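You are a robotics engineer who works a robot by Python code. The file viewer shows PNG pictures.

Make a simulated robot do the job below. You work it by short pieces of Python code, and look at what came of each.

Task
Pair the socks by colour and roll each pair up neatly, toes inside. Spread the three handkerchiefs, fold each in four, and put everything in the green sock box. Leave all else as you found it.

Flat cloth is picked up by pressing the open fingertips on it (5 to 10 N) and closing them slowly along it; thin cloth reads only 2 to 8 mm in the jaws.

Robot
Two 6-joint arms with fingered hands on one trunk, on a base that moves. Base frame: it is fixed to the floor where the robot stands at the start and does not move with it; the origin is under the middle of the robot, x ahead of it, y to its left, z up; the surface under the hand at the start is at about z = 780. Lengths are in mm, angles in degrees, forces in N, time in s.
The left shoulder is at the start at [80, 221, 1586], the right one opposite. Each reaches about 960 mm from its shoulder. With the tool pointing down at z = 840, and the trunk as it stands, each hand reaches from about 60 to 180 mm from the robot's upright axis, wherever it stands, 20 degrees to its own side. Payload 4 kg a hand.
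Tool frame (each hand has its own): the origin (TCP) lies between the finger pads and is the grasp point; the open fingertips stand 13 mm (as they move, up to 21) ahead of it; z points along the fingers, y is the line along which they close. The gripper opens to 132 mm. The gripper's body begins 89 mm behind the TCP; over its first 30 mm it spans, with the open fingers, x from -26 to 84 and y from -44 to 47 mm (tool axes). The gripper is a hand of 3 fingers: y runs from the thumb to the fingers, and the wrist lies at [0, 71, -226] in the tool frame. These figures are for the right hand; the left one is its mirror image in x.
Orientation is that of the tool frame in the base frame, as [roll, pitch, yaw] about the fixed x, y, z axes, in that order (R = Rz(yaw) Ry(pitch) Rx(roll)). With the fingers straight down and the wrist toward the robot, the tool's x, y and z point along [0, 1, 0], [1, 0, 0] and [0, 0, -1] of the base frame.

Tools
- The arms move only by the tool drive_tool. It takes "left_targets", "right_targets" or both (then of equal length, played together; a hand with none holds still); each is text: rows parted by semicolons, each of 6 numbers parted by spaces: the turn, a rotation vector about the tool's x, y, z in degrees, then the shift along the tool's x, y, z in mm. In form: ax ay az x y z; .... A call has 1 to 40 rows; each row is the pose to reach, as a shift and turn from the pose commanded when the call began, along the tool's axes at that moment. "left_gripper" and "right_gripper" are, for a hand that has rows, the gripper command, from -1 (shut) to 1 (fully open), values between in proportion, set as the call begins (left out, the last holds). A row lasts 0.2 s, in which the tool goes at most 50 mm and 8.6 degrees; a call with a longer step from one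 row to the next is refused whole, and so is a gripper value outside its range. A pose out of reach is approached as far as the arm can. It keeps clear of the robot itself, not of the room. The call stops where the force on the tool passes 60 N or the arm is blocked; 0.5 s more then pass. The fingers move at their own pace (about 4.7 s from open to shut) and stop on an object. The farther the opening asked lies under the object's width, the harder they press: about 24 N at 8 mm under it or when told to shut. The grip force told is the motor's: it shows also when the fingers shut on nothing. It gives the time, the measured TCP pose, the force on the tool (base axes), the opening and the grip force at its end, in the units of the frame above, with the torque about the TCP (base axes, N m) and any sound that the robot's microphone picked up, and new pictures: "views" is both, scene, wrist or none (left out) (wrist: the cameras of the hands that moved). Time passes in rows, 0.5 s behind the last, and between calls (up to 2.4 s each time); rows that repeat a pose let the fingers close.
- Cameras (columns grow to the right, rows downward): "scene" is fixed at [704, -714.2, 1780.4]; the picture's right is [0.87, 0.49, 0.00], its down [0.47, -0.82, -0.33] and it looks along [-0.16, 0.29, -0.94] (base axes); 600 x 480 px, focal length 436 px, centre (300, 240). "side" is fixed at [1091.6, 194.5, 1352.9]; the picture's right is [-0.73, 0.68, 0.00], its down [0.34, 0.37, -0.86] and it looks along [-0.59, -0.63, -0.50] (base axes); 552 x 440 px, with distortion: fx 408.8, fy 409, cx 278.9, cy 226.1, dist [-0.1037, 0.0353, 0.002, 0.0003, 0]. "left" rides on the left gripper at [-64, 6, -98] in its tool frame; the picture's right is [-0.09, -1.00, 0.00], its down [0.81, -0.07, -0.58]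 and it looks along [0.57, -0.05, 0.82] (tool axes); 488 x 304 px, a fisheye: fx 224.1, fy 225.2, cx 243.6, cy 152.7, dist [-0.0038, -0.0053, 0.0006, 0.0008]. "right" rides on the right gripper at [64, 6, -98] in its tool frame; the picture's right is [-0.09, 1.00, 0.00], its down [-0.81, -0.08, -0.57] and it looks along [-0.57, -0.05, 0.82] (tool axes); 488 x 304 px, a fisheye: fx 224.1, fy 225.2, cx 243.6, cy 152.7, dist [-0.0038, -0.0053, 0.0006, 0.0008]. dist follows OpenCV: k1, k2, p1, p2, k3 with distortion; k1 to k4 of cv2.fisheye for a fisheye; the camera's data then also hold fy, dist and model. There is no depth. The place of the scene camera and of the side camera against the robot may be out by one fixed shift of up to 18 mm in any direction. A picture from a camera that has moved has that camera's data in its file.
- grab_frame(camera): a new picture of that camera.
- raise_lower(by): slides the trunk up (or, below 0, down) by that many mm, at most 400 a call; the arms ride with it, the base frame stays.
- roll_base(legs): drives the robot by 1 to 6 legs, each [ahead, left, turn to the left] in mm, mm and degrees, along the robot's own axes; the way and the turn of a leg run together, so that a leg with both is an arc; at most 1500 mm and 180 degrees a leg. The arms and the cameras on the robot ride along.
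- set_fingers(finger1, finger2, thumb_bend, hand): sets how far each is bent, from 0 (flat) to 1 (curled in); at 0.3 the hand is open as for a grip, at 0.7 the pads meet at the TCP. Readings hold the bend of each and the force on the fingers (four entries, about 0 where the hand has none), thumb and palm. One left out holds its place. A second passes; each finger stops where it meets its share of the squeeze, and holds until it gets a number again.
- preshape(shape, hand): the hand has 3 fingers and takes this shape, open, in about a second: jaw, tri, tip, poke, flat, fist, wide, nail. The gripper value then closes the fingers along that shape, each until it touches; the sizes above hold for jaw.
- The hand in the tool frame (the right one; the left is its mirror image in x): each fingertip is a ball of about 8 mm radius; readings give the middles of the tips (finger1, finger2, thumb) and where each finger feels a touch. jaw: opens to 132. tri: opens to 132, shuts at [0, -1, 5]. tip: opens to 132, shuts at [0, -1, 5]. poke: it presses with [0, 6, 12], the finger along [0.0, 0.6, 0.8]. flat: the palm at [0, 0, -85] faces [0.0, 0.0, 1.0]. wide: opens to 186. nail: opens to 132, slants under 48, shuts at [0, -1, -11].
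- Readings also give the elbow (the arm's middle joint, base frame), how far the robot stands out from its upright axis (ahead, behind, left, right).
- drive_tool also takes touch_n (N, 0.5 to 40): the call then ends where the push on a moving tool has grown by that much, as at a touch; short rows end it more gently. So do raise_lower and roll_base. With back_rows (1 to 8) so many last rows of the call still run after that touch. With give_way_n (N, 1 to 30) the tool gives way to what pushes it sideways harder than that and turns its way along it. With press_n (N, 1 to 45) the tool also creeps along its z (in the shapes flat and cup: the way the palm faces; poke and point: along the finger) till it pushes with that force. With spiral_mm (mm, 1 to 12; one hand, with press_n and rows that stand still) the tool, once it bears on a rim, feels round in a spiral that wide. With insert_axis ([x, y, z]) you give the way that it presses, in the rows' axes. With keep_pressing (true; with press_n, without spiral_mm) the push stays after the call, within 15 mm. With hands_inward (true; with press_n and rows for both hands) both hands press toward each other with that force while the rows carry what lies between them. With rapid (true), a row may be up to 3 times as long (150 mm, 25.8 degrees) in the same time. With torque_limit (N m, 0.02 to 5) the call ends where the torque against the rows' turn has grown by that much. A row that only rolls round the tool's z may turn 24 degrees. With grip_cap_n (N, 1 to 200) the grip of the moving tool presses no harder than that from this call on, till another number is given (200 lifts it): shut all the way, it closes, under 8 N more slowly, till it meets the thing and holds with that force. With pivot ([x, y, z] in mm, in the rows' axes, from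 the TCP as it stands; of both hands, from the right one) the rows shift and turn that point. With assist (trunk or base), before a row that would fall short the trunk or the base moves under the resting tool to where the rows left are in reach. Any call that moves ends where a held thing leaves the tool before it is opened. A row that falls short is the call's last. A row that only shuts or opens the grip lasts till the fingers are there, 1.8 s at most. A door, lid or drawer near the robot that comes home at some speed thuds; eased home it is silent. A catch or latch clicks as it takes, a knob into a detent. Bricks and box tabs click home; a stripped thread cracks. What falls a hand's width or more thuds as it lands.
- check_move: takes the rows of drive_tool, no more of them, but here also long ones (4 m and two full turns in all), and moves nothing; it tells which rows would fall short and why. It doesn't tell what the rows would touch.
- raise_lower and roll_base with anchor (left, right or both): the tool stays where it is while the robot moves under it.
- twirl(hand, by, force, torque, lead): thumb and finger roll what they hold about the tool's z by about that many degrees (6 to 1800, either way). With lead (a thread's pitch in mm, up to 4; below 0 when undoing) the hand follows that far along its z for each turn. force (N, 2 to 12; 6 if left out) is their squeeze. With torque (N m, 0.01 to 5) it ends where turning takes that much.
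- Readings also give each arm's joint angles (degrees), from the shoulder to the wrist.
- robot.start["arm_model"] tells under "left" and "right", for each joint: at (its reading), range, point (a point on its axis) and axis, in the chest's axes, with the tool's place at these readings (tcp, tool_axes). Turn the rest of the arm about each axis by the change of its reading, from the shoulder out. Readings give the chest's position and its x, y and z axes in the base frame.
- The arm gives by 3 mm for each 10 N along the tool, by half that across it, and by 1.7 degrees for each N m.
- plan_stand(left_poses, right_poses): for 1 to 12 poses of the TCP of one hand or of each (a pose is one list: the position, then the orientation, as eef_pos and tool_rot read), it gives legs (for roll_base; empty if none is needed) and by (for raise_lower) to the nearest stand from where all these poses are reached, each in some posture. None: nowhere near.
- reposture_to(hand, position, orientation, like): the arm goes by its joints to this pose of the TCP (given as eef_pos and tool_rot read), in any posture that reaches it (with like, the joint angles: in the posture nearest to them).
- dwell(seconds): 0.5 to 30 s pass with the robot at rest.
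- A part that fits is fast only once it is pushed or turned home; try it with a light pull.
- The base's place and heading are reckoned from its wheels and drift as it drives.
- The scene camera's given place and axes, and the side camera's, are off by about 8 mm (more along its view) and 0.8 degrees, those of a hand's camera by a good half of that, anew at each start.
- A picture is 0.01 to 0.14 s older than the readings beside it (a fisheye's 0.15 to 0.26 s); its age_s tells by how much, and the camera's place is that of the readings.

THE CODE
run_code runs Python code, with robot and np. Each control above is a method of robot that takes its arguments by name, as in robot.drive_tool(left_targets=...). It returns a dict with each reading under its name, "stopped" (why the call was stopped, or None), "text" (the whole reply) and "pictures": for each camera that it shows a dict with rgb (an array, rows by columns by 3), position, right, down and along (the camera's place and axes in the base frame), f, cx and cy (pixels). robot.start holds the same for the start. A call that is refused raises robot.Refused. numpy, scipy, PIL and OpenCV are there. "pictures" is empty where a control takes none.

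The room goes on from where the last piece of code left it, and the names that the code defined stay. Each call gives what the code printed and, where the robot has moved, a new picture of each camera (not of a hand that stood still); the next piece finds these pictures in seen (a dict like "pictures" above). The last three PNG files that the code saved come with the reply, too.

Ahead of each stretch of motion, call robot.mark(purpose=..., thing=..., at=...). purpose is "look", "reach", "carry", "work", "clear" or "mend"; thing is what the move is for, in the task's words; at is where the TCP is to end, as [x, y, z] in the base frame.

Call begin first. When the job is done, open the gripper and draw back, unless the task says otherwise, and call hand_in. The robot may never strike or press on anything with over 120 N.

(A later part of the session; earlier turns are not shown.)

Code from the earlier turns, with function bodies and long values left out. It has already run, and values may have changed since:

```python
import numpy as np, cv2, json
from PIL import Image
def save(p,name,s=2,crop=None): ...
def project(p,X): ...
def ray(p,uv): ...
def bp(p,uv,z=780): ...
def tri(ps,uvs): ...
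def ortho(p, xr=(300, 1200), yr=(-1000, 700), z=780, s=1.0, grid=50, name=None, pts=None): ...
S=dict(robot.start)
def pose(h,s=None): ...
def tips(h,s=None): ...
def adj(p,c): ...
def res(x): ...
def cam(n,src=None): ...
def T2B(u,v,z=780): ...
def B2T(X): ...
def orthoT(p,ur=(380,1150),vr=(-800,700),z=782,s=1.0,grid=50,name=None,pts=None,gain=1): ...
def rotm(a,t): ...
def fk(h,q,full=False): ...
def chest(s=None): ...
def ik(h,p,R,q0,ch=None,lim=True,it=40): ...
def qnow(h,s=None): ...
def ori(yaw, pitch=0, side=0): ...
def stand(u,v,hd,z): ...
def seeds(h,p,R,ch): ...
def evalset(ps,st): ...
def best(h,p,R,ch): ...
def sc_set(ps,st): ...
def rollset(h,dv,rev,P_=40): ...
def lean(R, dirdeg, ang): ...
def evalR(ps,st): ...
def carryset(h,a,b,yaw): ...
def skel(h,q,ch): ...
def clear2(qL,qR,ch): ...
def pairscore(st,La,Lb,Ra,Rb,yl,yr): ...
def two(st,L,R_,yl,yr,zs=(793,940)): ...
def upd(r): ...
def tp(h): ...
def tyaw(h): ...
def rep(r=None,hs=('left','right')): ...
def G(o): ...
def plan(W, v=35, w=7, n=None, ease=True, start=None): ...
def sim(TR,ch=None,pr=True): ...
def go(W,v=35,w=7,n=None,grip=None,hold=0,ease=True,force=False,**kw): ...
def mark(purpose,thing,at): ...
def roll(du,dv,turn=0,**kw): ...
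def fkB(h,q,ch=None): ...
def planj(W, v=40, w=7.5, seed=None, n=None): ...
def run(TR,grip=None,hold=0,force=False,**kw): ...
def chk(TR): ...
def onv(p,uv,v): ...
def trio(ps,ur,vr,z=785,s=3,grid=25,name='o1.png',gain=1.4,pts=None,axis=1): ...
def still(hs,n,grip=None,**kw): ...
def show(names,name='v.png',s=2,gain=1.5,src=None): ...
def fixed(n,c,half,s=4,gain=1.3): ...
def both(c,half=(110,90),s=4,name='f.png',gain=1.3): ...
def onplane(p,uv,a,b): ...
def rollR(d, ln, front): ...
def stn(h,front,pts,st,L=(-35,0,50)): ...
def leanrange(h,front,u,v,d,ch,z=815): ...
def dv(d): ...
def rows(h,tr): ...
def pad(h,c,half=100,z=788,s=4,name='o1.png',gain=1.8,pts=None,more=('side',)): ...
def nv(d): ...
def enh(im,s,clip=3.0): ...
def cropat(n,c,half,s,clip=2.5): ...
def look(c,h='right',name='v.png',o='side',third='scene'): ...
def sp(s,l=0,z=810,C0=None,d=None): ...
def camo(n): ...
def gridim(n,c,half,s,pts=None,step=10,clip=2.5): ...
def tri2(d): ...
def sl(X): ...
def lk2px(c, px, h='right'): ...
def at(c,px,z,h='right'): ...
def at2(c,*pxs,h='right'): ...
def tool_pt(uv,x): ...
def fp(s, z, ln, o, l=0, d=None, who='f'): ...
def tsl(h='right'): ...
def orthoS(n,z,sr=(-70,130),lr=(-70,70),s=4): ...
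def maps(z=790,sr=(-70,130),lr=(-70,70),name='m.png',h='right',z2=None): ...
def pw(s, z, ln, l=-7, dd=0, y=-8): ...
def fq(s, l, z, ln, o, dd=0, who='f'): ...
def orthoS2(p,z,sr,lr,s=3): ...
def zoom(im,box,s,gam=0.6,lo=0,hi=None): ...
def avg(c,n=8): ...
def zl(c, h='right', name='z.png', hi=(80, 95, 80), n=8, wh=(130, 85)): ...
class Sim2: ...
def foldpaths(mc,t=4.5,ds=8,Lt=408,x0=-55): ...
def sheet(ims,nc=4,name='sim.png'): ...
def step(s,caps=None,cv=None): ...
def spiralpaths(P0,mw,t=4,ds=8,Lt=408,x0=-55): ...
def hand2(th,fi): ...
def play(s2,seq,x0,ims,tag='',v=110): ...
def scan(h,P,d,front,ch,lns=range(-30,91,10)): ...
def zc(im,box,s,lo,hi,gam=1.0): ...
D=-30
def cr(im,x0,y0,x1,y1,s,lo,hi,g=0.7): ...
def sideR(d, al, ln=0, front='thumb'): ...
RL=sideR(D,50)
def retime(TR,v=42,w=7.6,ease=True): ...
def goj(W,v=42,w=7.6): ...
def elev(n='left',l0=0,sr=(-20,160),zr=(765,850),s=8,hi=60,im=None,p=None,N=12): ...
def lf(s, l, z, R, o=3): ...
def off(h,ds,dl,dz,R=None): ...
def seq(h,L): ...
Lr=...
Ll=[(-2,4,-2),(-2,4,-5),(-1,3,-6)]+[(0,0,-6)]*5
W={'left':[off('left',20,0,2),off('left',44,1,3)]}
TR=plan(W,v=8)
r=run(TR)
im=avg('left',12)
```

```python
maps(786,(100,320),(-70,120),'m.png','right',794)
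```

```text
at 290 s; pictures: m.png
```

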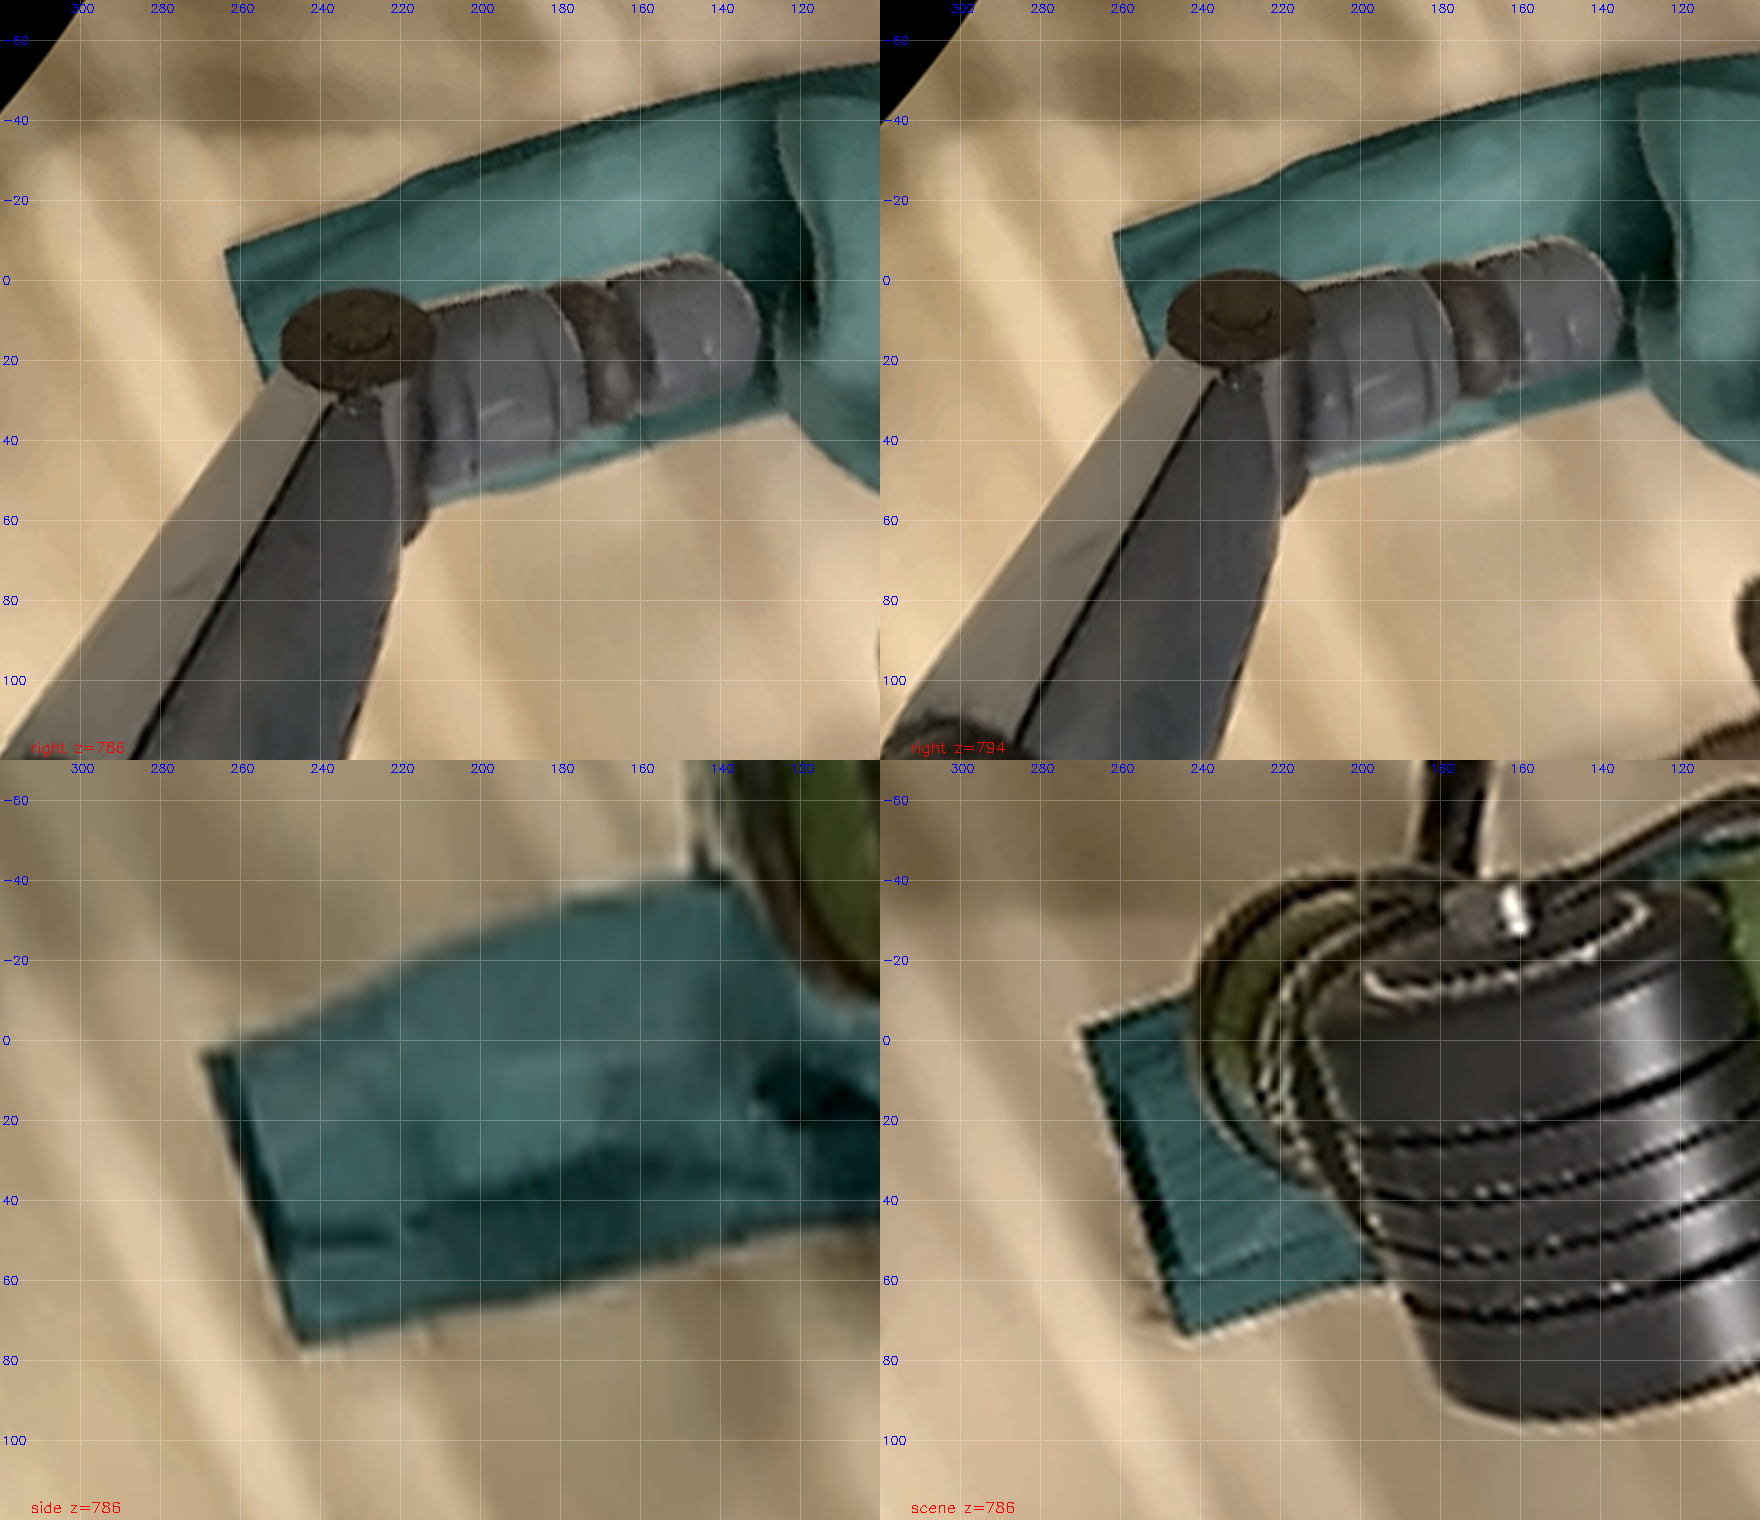

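```python
def hand_pts(h,pB,R,o):
    sx=1 if h=='right' else -1; P=[]
    def seg(a,b,r,n=8):
        for t in np.linspace(0,1,n): P.append((*(np.array(a)+(np.array(b)-np.array(a))*t),r))
    y=8+o/2; yk=46+o*0.27
    for x,sg in((12,1),(-12,1),(0,-1)):
        seg((x,sg*y,4.5),(x,sg*yk,-41),10); seg((x,sg*yk,-41),(x,sg*33,-95),12)
    for yy in(-20,0,22): seg((0,yy,-110),(0,yy,-140),30,3)
    seg((0,0,-140),(0,20,-190),42,4); seg((0,20,-190),(0,71,-226),50,4)
    seg((sx*25,6,-115),(sx*66,6,-104),10,4); P.append((sx*66,6,-102,20))
    P=np.array(P); return pB+P[:,:3]@R.T,P[:,3]
def hclear(a,b):
    (A,ra),(B,rb)=a,b; return (np.linalg.norm(A[:,None]-B[None],axis=-1)-ra[:,None]-rb[None]).min()
def hc(TR,oL=None,oR=None):
    oL=S['left_opening'] if oL is None else oL; oR=S['right_opening'] if oR is None else oR
    N=len(next(iter(TR.values()))); out=[];lo=[]
    for i in range(N):
        a=hand_pts('left',*(TR['left'][i] if 'left' in TR else pose('left')),oL); b=hand_pts('right',*(TR['right'][i] if 'right' in TR else pose('right')),oR)
        out.append(round(hclear(a,b))); lo.append(min((a[0][:,2]-a[1]).min(),(b[0][:,2]-b[1]).min()))
    print('hand gap',out,'lowest %.0f'%min(lo))
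# check the model against the touch that happened
a=hand_pts('left',T2B(579.9,-126.3,826.9),RL,1); b=hand_pts('right',T2B(606.5,-156.1,821.7),rollR(D,50,'thumb'),3); print('at the touch',hclear(a,b))
gR=fq(267,29,791,7,32,dd=11,who='t')
print(best('right',T2B(*gR[0]),gR[1],chest()))
W={'right':[fq(262,20,830,14,32,dd=9,who='t'),gR]}
TR=plan(W,v=30); sim(TR); hc(TR,oR=32)
for ln,ddd in((0,0),(-10,5),(-20,8),(-25,10)):
    R2=sideR(D+ddd,50,ln); x=lf(120,9,813,R2)
    print(ln,ddd,best('left',T2B(*x[0]),R2,chest())[0].round(),hclear(hand_pts('left',T2B(*x[0]),R2,3),hand_pts('right',T2B(*gR[0]),gR[1],32)).round())
```

```text
at the touch -7.096581892590473
(np.float64(18.846746514765243), array([  16.22138111,   -9.55152102,   85.50434309,  -14.67635566,
        -45.44190772, -153.15325349]))
sim right 8 rows, err 0.3 margins [ 80.  56.  53. 149.  31.  12.] end [  16.  -10.   86.  -15.  -45. -153.]
arm clearance 99
hand gap [33, 34, 40, 48, 52, 47, 38, 36] lowest 781
0 0 26.0 -4.0
-10 5 24.0 13.0
-20 8 15.0 26.0
-25 10 -16.0 31.0
at 290 s; pictures: none, as the robot has not moved
```

```python
mark('reach','teal socks: cuffs',gR[0])
r=run(TR,grip={'right':32}); r=still(['right'],2,press_n=7); rep(r,['right']); print(tsl())
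R2=sideR(D+7,50,-18)
W={'left':[lf(120,10,812,R2)]}
TR=plan(W,v=8,w=4); hc(TR)
mark('work','teal socks: roll forward with the fingertips',W['left'][-1][0])
r=run(TR); rep(r); print(tsl('left'))
im=avg('left',8)
Image.fromarray(np.vstack([elev('left',38,(40,220),im=im),elev('left',0,(40,220),im=im,hi=40)])).save('e.png')
maps(788,(40,290),(-70,100),'m.png','right',808)
```

```text
sim right 8 rows, err 0.3 margins [ 80.  56.  53. 149.  31.  12.] end [  16.  -10.   86.  -15.  -45. -153.]
arm clearance 99
  > right joints allow a turn about the tool's z of: [340.0, -10.0]
right T [ 763.4 -209.2  797.2] yaw 161 z [-0.11  0.04 -0.99] F [ 0.8 -0.2  6.3] open 32.0 grip 0.0 tips [[11.8, 23.9, 4.4], [-12.0, 23.0, 5.3], [-0.1, -25.4, 3.9]] ff [0.1, 0.0, 0.0, 0.0, 5.8, 0.1] q [  16.  -10.   86.  -15.  -45. -153.]
t 292.5 chest [ 288.   -9. 1526.] [273.6, -92.2, 0.3]
[array([222.4,   8.7, 795.7]), array([218.6,  32.2, 794.7]), array([268.2,  29.8, 790.3])]
hand gap [35, 33, 30, 29, 27, 26, 25, 24] lowest 780
sim left 8 rows, err 0.2 margins [55. 72. 49. 36. 79. 31.] end [-52.   6.  53. 128. -16. 100.]
arm clearance 118
  > left joints allow a turn about the tool's z of: [60.0, 0.0]
left T [ 654.6 -164.7  825.7] yaw 171 z [-0.   -0.79 -0.61] F [ 1.1  2.8 -0.6] open 3.0 grip 0.2 tips [[-11.9, 9.2, 4.8], [11.7, 9.9, 6.3], [-0.7, -11.1, 3.8]] ff [0.0, 0.1, 0.0, 0.0, 0.0, 0.0] q [-52.   6.  54. 128. -16. 101.]
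right T [ 763.3 -209.2  797.3] yaw 161 z [-0.11  0.04 -0.99] F [-0.3  0.1  7.1] open 31.4 grip 0.1 tips [[11.8, 23.9, 4.4], [-12.0, 23.0, 5.3], [-0.1, -25.4, 3.9]] ff [0.1, 0.1, 0.0, 0.0, 6.8, 0.0] q [  16.  -10.   86.  -15.  -45. -153.]
t 294.8 chest [ 287.   -9. 1526.] [273.5, -92.2, 0.3]
[array([120. ,  10.2, 811.8]), array([121.8,  -6.2, 828.8]), array([139. ,  10.8, 825. ])]
at 296 s; pictures: scene, right, left, side, e.png, m.png
```

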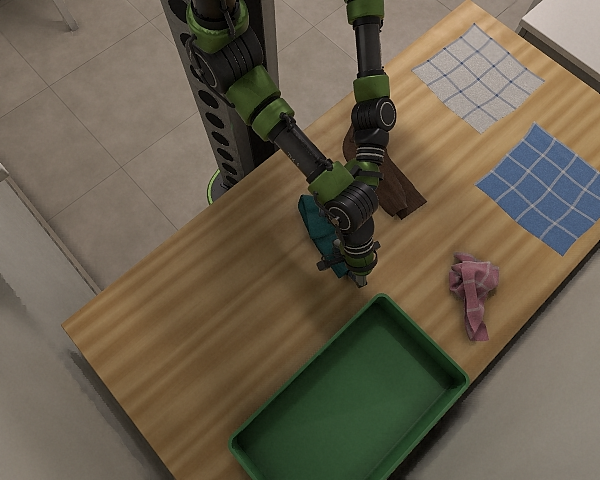

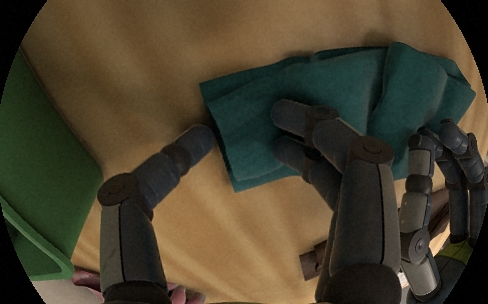

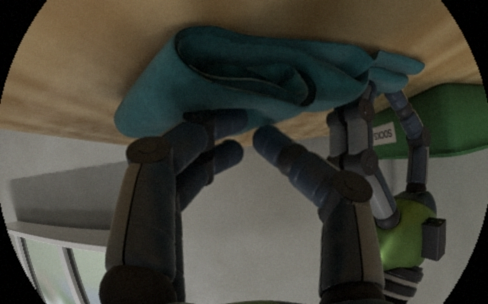

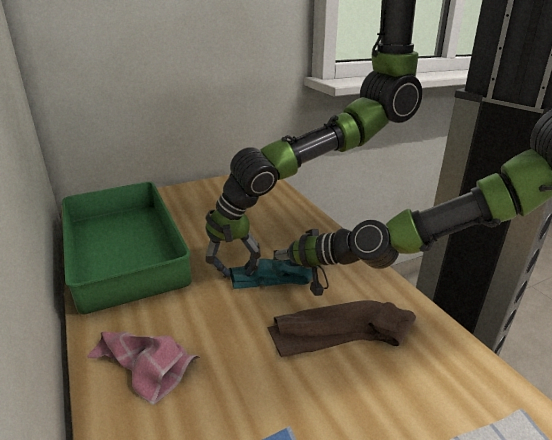

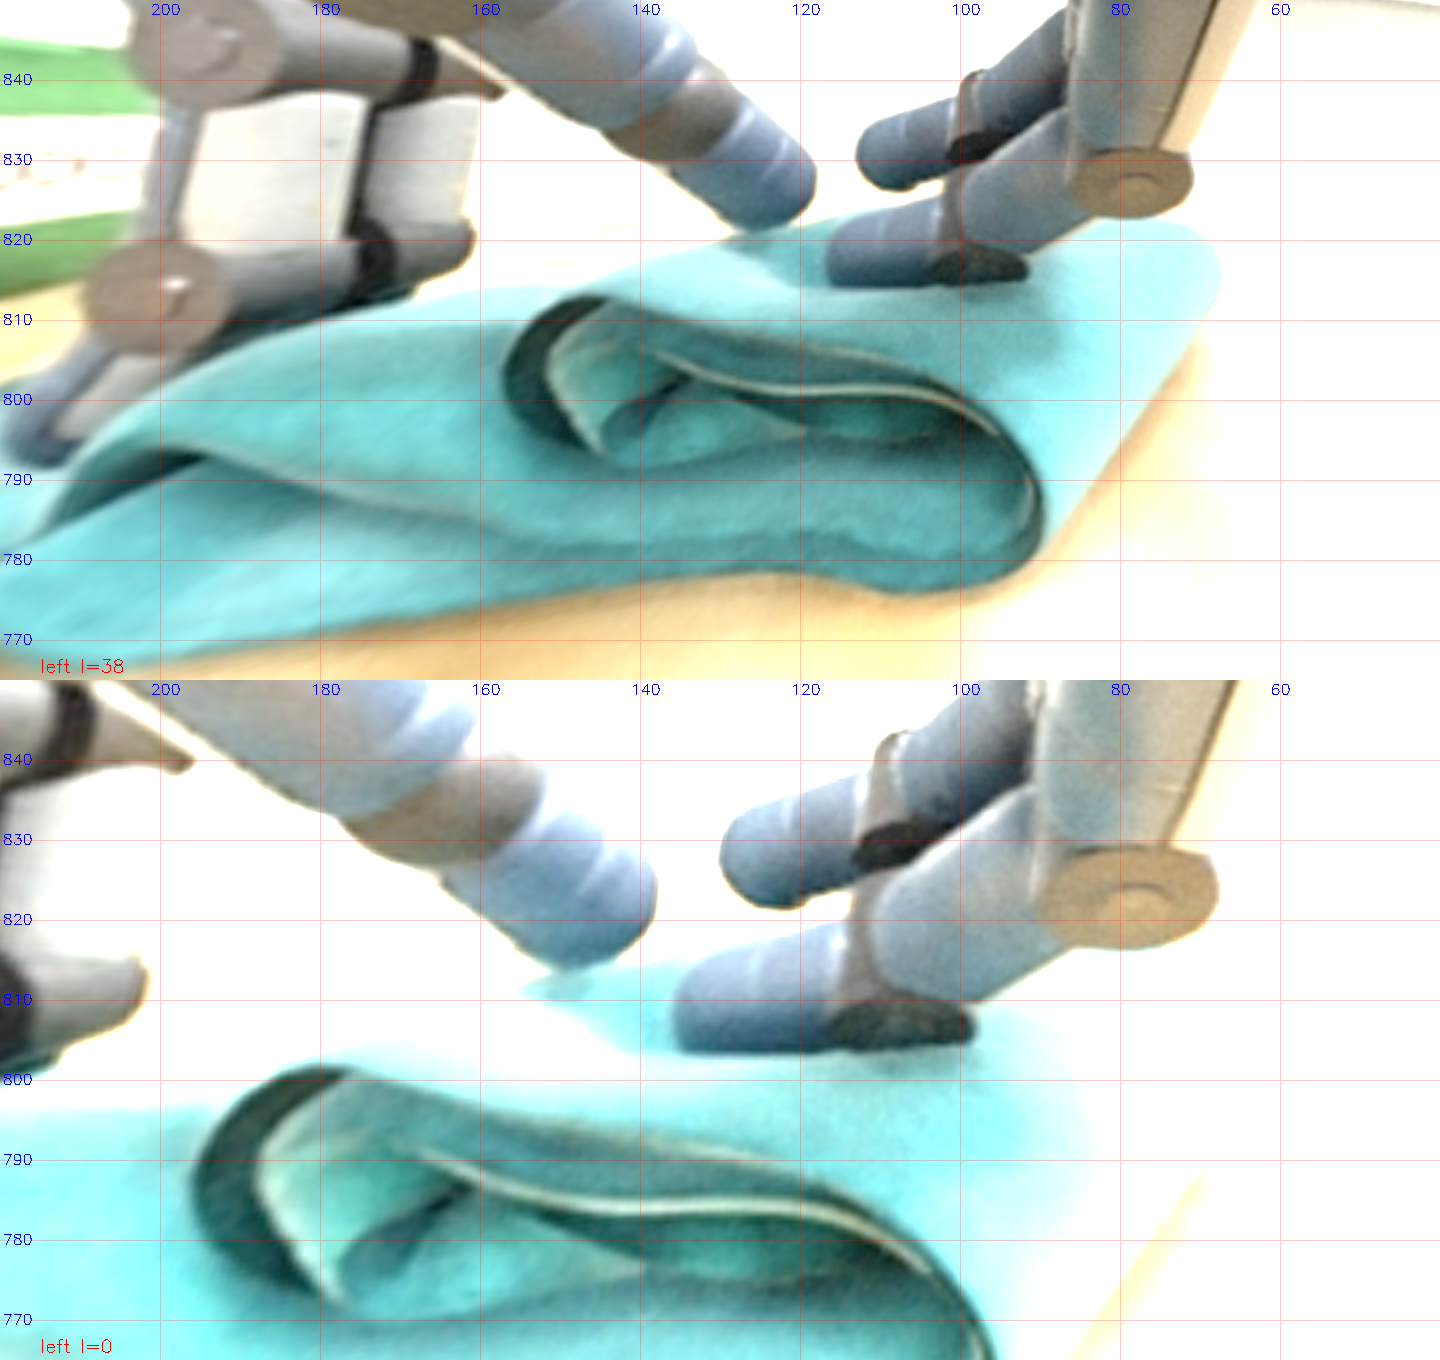

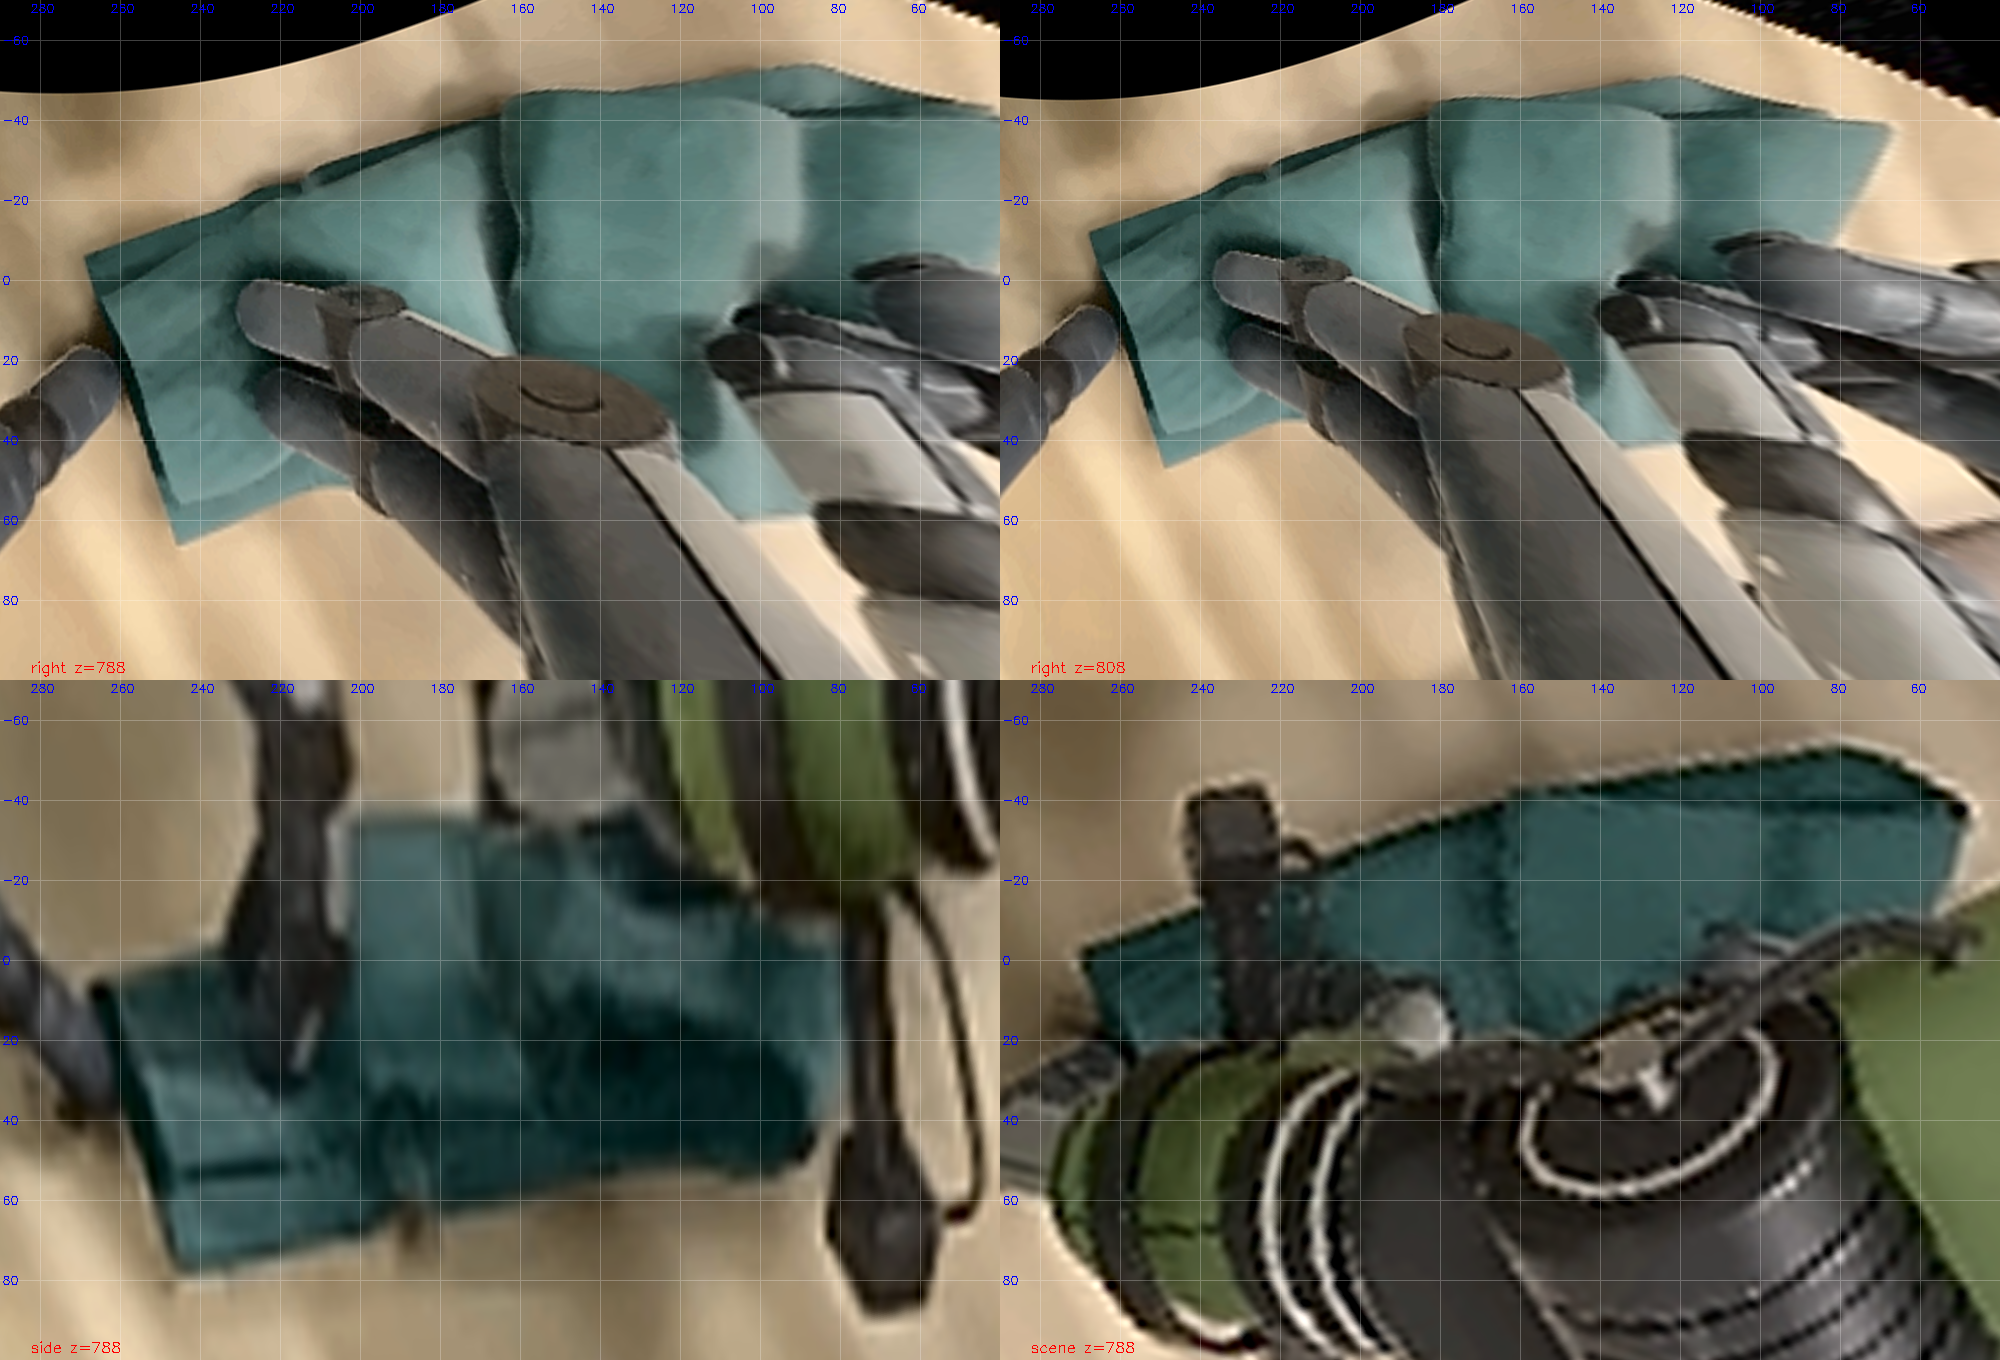

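```python
mark('work','teal socks: pinch both cuffs',tp('right'))
r=still(['right'],7,grip={'right':0},press_n=7); rep(r,['right']); print(tsl())
im=avg('left',6)
Image.fromarray(np.vstack([elev('left',38,(80,280),im=im,s=7),elev('left',10,(80,280),im=im,hi=50,s=7)])).save('e.png')
zl(sp(225,20,795),'right','z.png',wh=(130,85),n=6)
```

```text
> right joints allow a turn about the tool's z of: [340.0, -10.0]
right T [ 762.  -208.6  797.1] yaw 161 z [-0.12  0.04 -0.99] F [-1.   0.3  6.7] open 0.0 grip 23.7 tips [[12.2, 7.1, 5.8], [-12.5, 9.8, 4.1], [-0.4, -4.1, 2.5]] ff [0.1, 0.0, 0.1, 0.1, 0.0, 0.1] q [  16.  -10.   86.  -15.  -46. -153.]
t 299.5 chest [ 288.   -9. 1526.] [273.5, -92.2, 0.3]
[array([237.1,  11.3, 792.3]), array([229.9,  35. , 794.2]), array([246. ,  25.9, 794.1])]
at 300 s; pictures: scene, right, side, e.png, z.png
```

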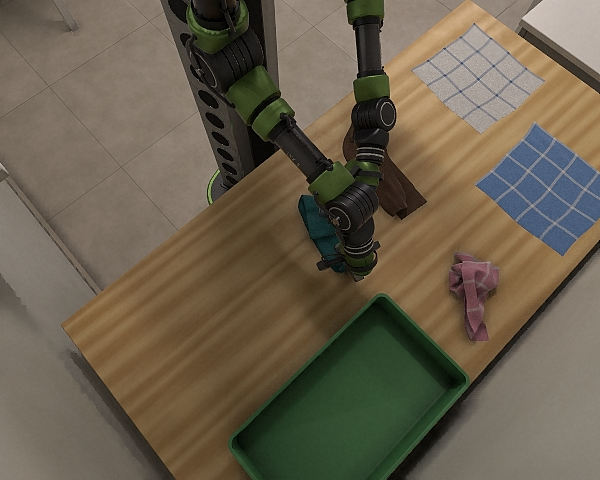

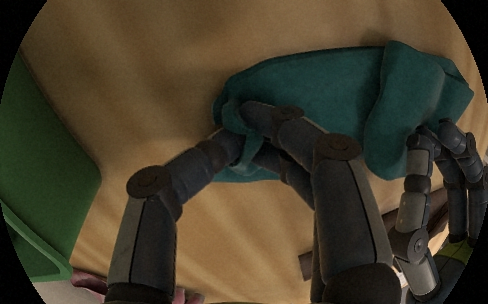

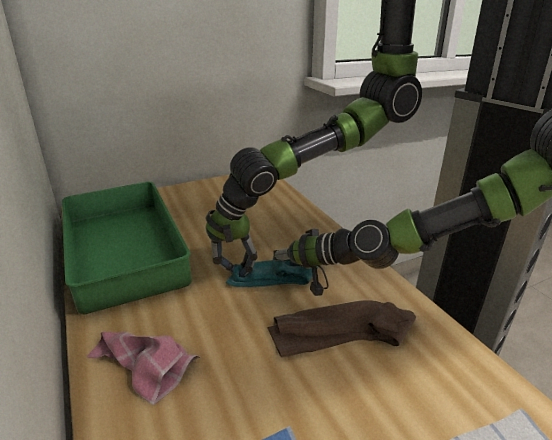

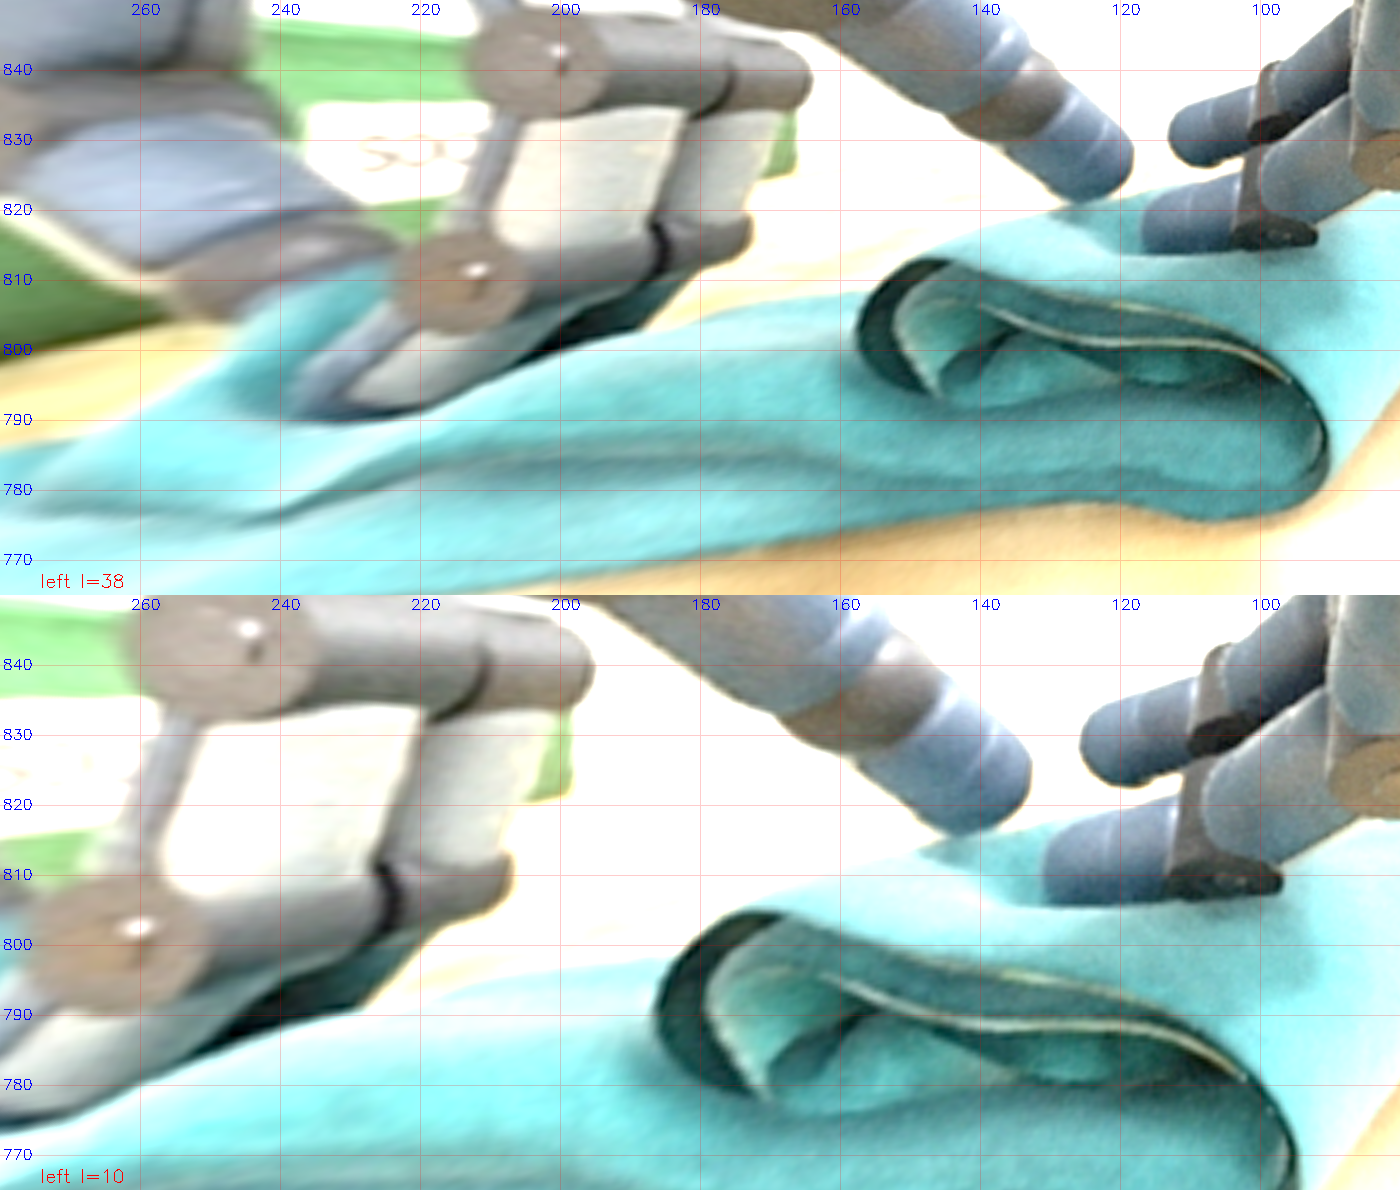

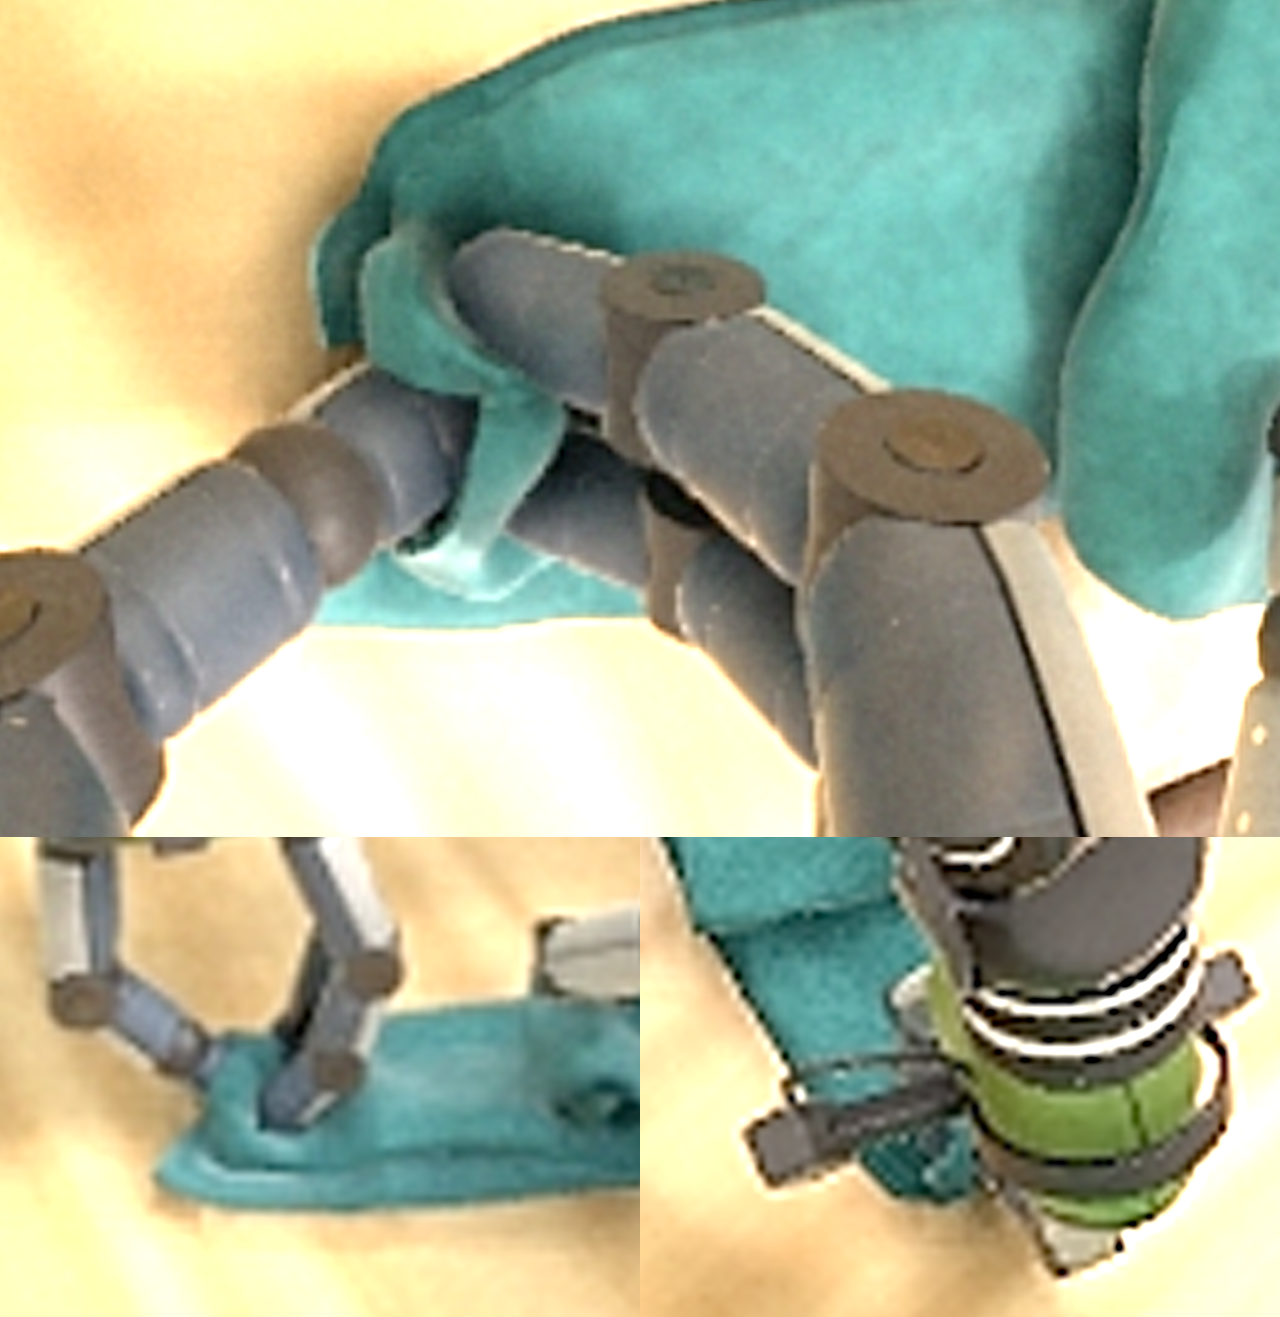

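```python
R2=pose('left')[1]; R3=sideR(D+4,48,-8)
W={'left':[lf(127,9,819,R2),lf(137,4,815,R2),lf(137,3,805,R2),lf(122,2,804.5,R3),lf(100,0,804.5,R3)]}
TR=plan(W,v=7,w=4); hc(TR); sim(TR)
mark('work','teal socks: draw the first loop tight',W['left'][-1][0])
r=run(TR); rep(r); print(tsl('left'))
im=avg('left',8)
Image.fromarray(np.vstack([elev('left',38,(20,200),im=im),elev('left',0,(20,200),im=im,hi=40)])).save('e.png')
maps(788,(20,270),(-70,100),'m.png','right',808)
```

```text
hand gap [30, 27, 21, 15, 12, 11, 8, 8, 8, 10, 16, 21, 27, 30] lowest 782
sim left 14 rows, err 0.2 margins [55. 72. 43. 27. 91. 39.] end [-50.   9.  52.  90. -24. 133.]
arm clearance 101
sim left 14 rows, err 0.2 margins [55. 72. 43. 27. 91. 39.] end [-50.   9.  52.  90. -24. 133.]
arm clearance 101
  > left joints allow a turn about the tool's z of: [50.0, 0.0]
left T [ 632.8 -166.9  816.9] yaw 160 z [-0.2  -0.72 -0.67] F [2.2 2.8 0. ] open 3.0 grip 0.1 tips [[-11.9, 10.0, 5.0], [11.7, 9.9, 6.3], [-0.7, -11.1, 3.8]] ff [0.0, 0.1, 0.1, 0.0, 0.0, 0.1] q [-50.   8.  52.  90. -23. 134.]
right T [ 762.3 -208.4  797. ] yaw 161 z [-0.12  0.04 -0.99] F [-1.7 -0.8  7.5] open 0.0 grip 24.2 tips [[12.2, 7.1, 5.8], [-12.5, 9.8, 4.1], [-0.4, -4.1, 2.5]] ff [0.0, 0.1, 0.0, 0.0, 0.0, 0.0] q [  16.  -10.   86.  -15.  -46. -153.]
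t 302.8 chest [ 287.   -9. 1526.] [273.5, -92.2, 0.3]
[array([100.2,  -1. , 803.8]), array([101.7, -17.8, 820.5]), array([121.2,  -4. , 814.9])]
at 303 s; pictures: scene, left, side, e.png, m.png
```

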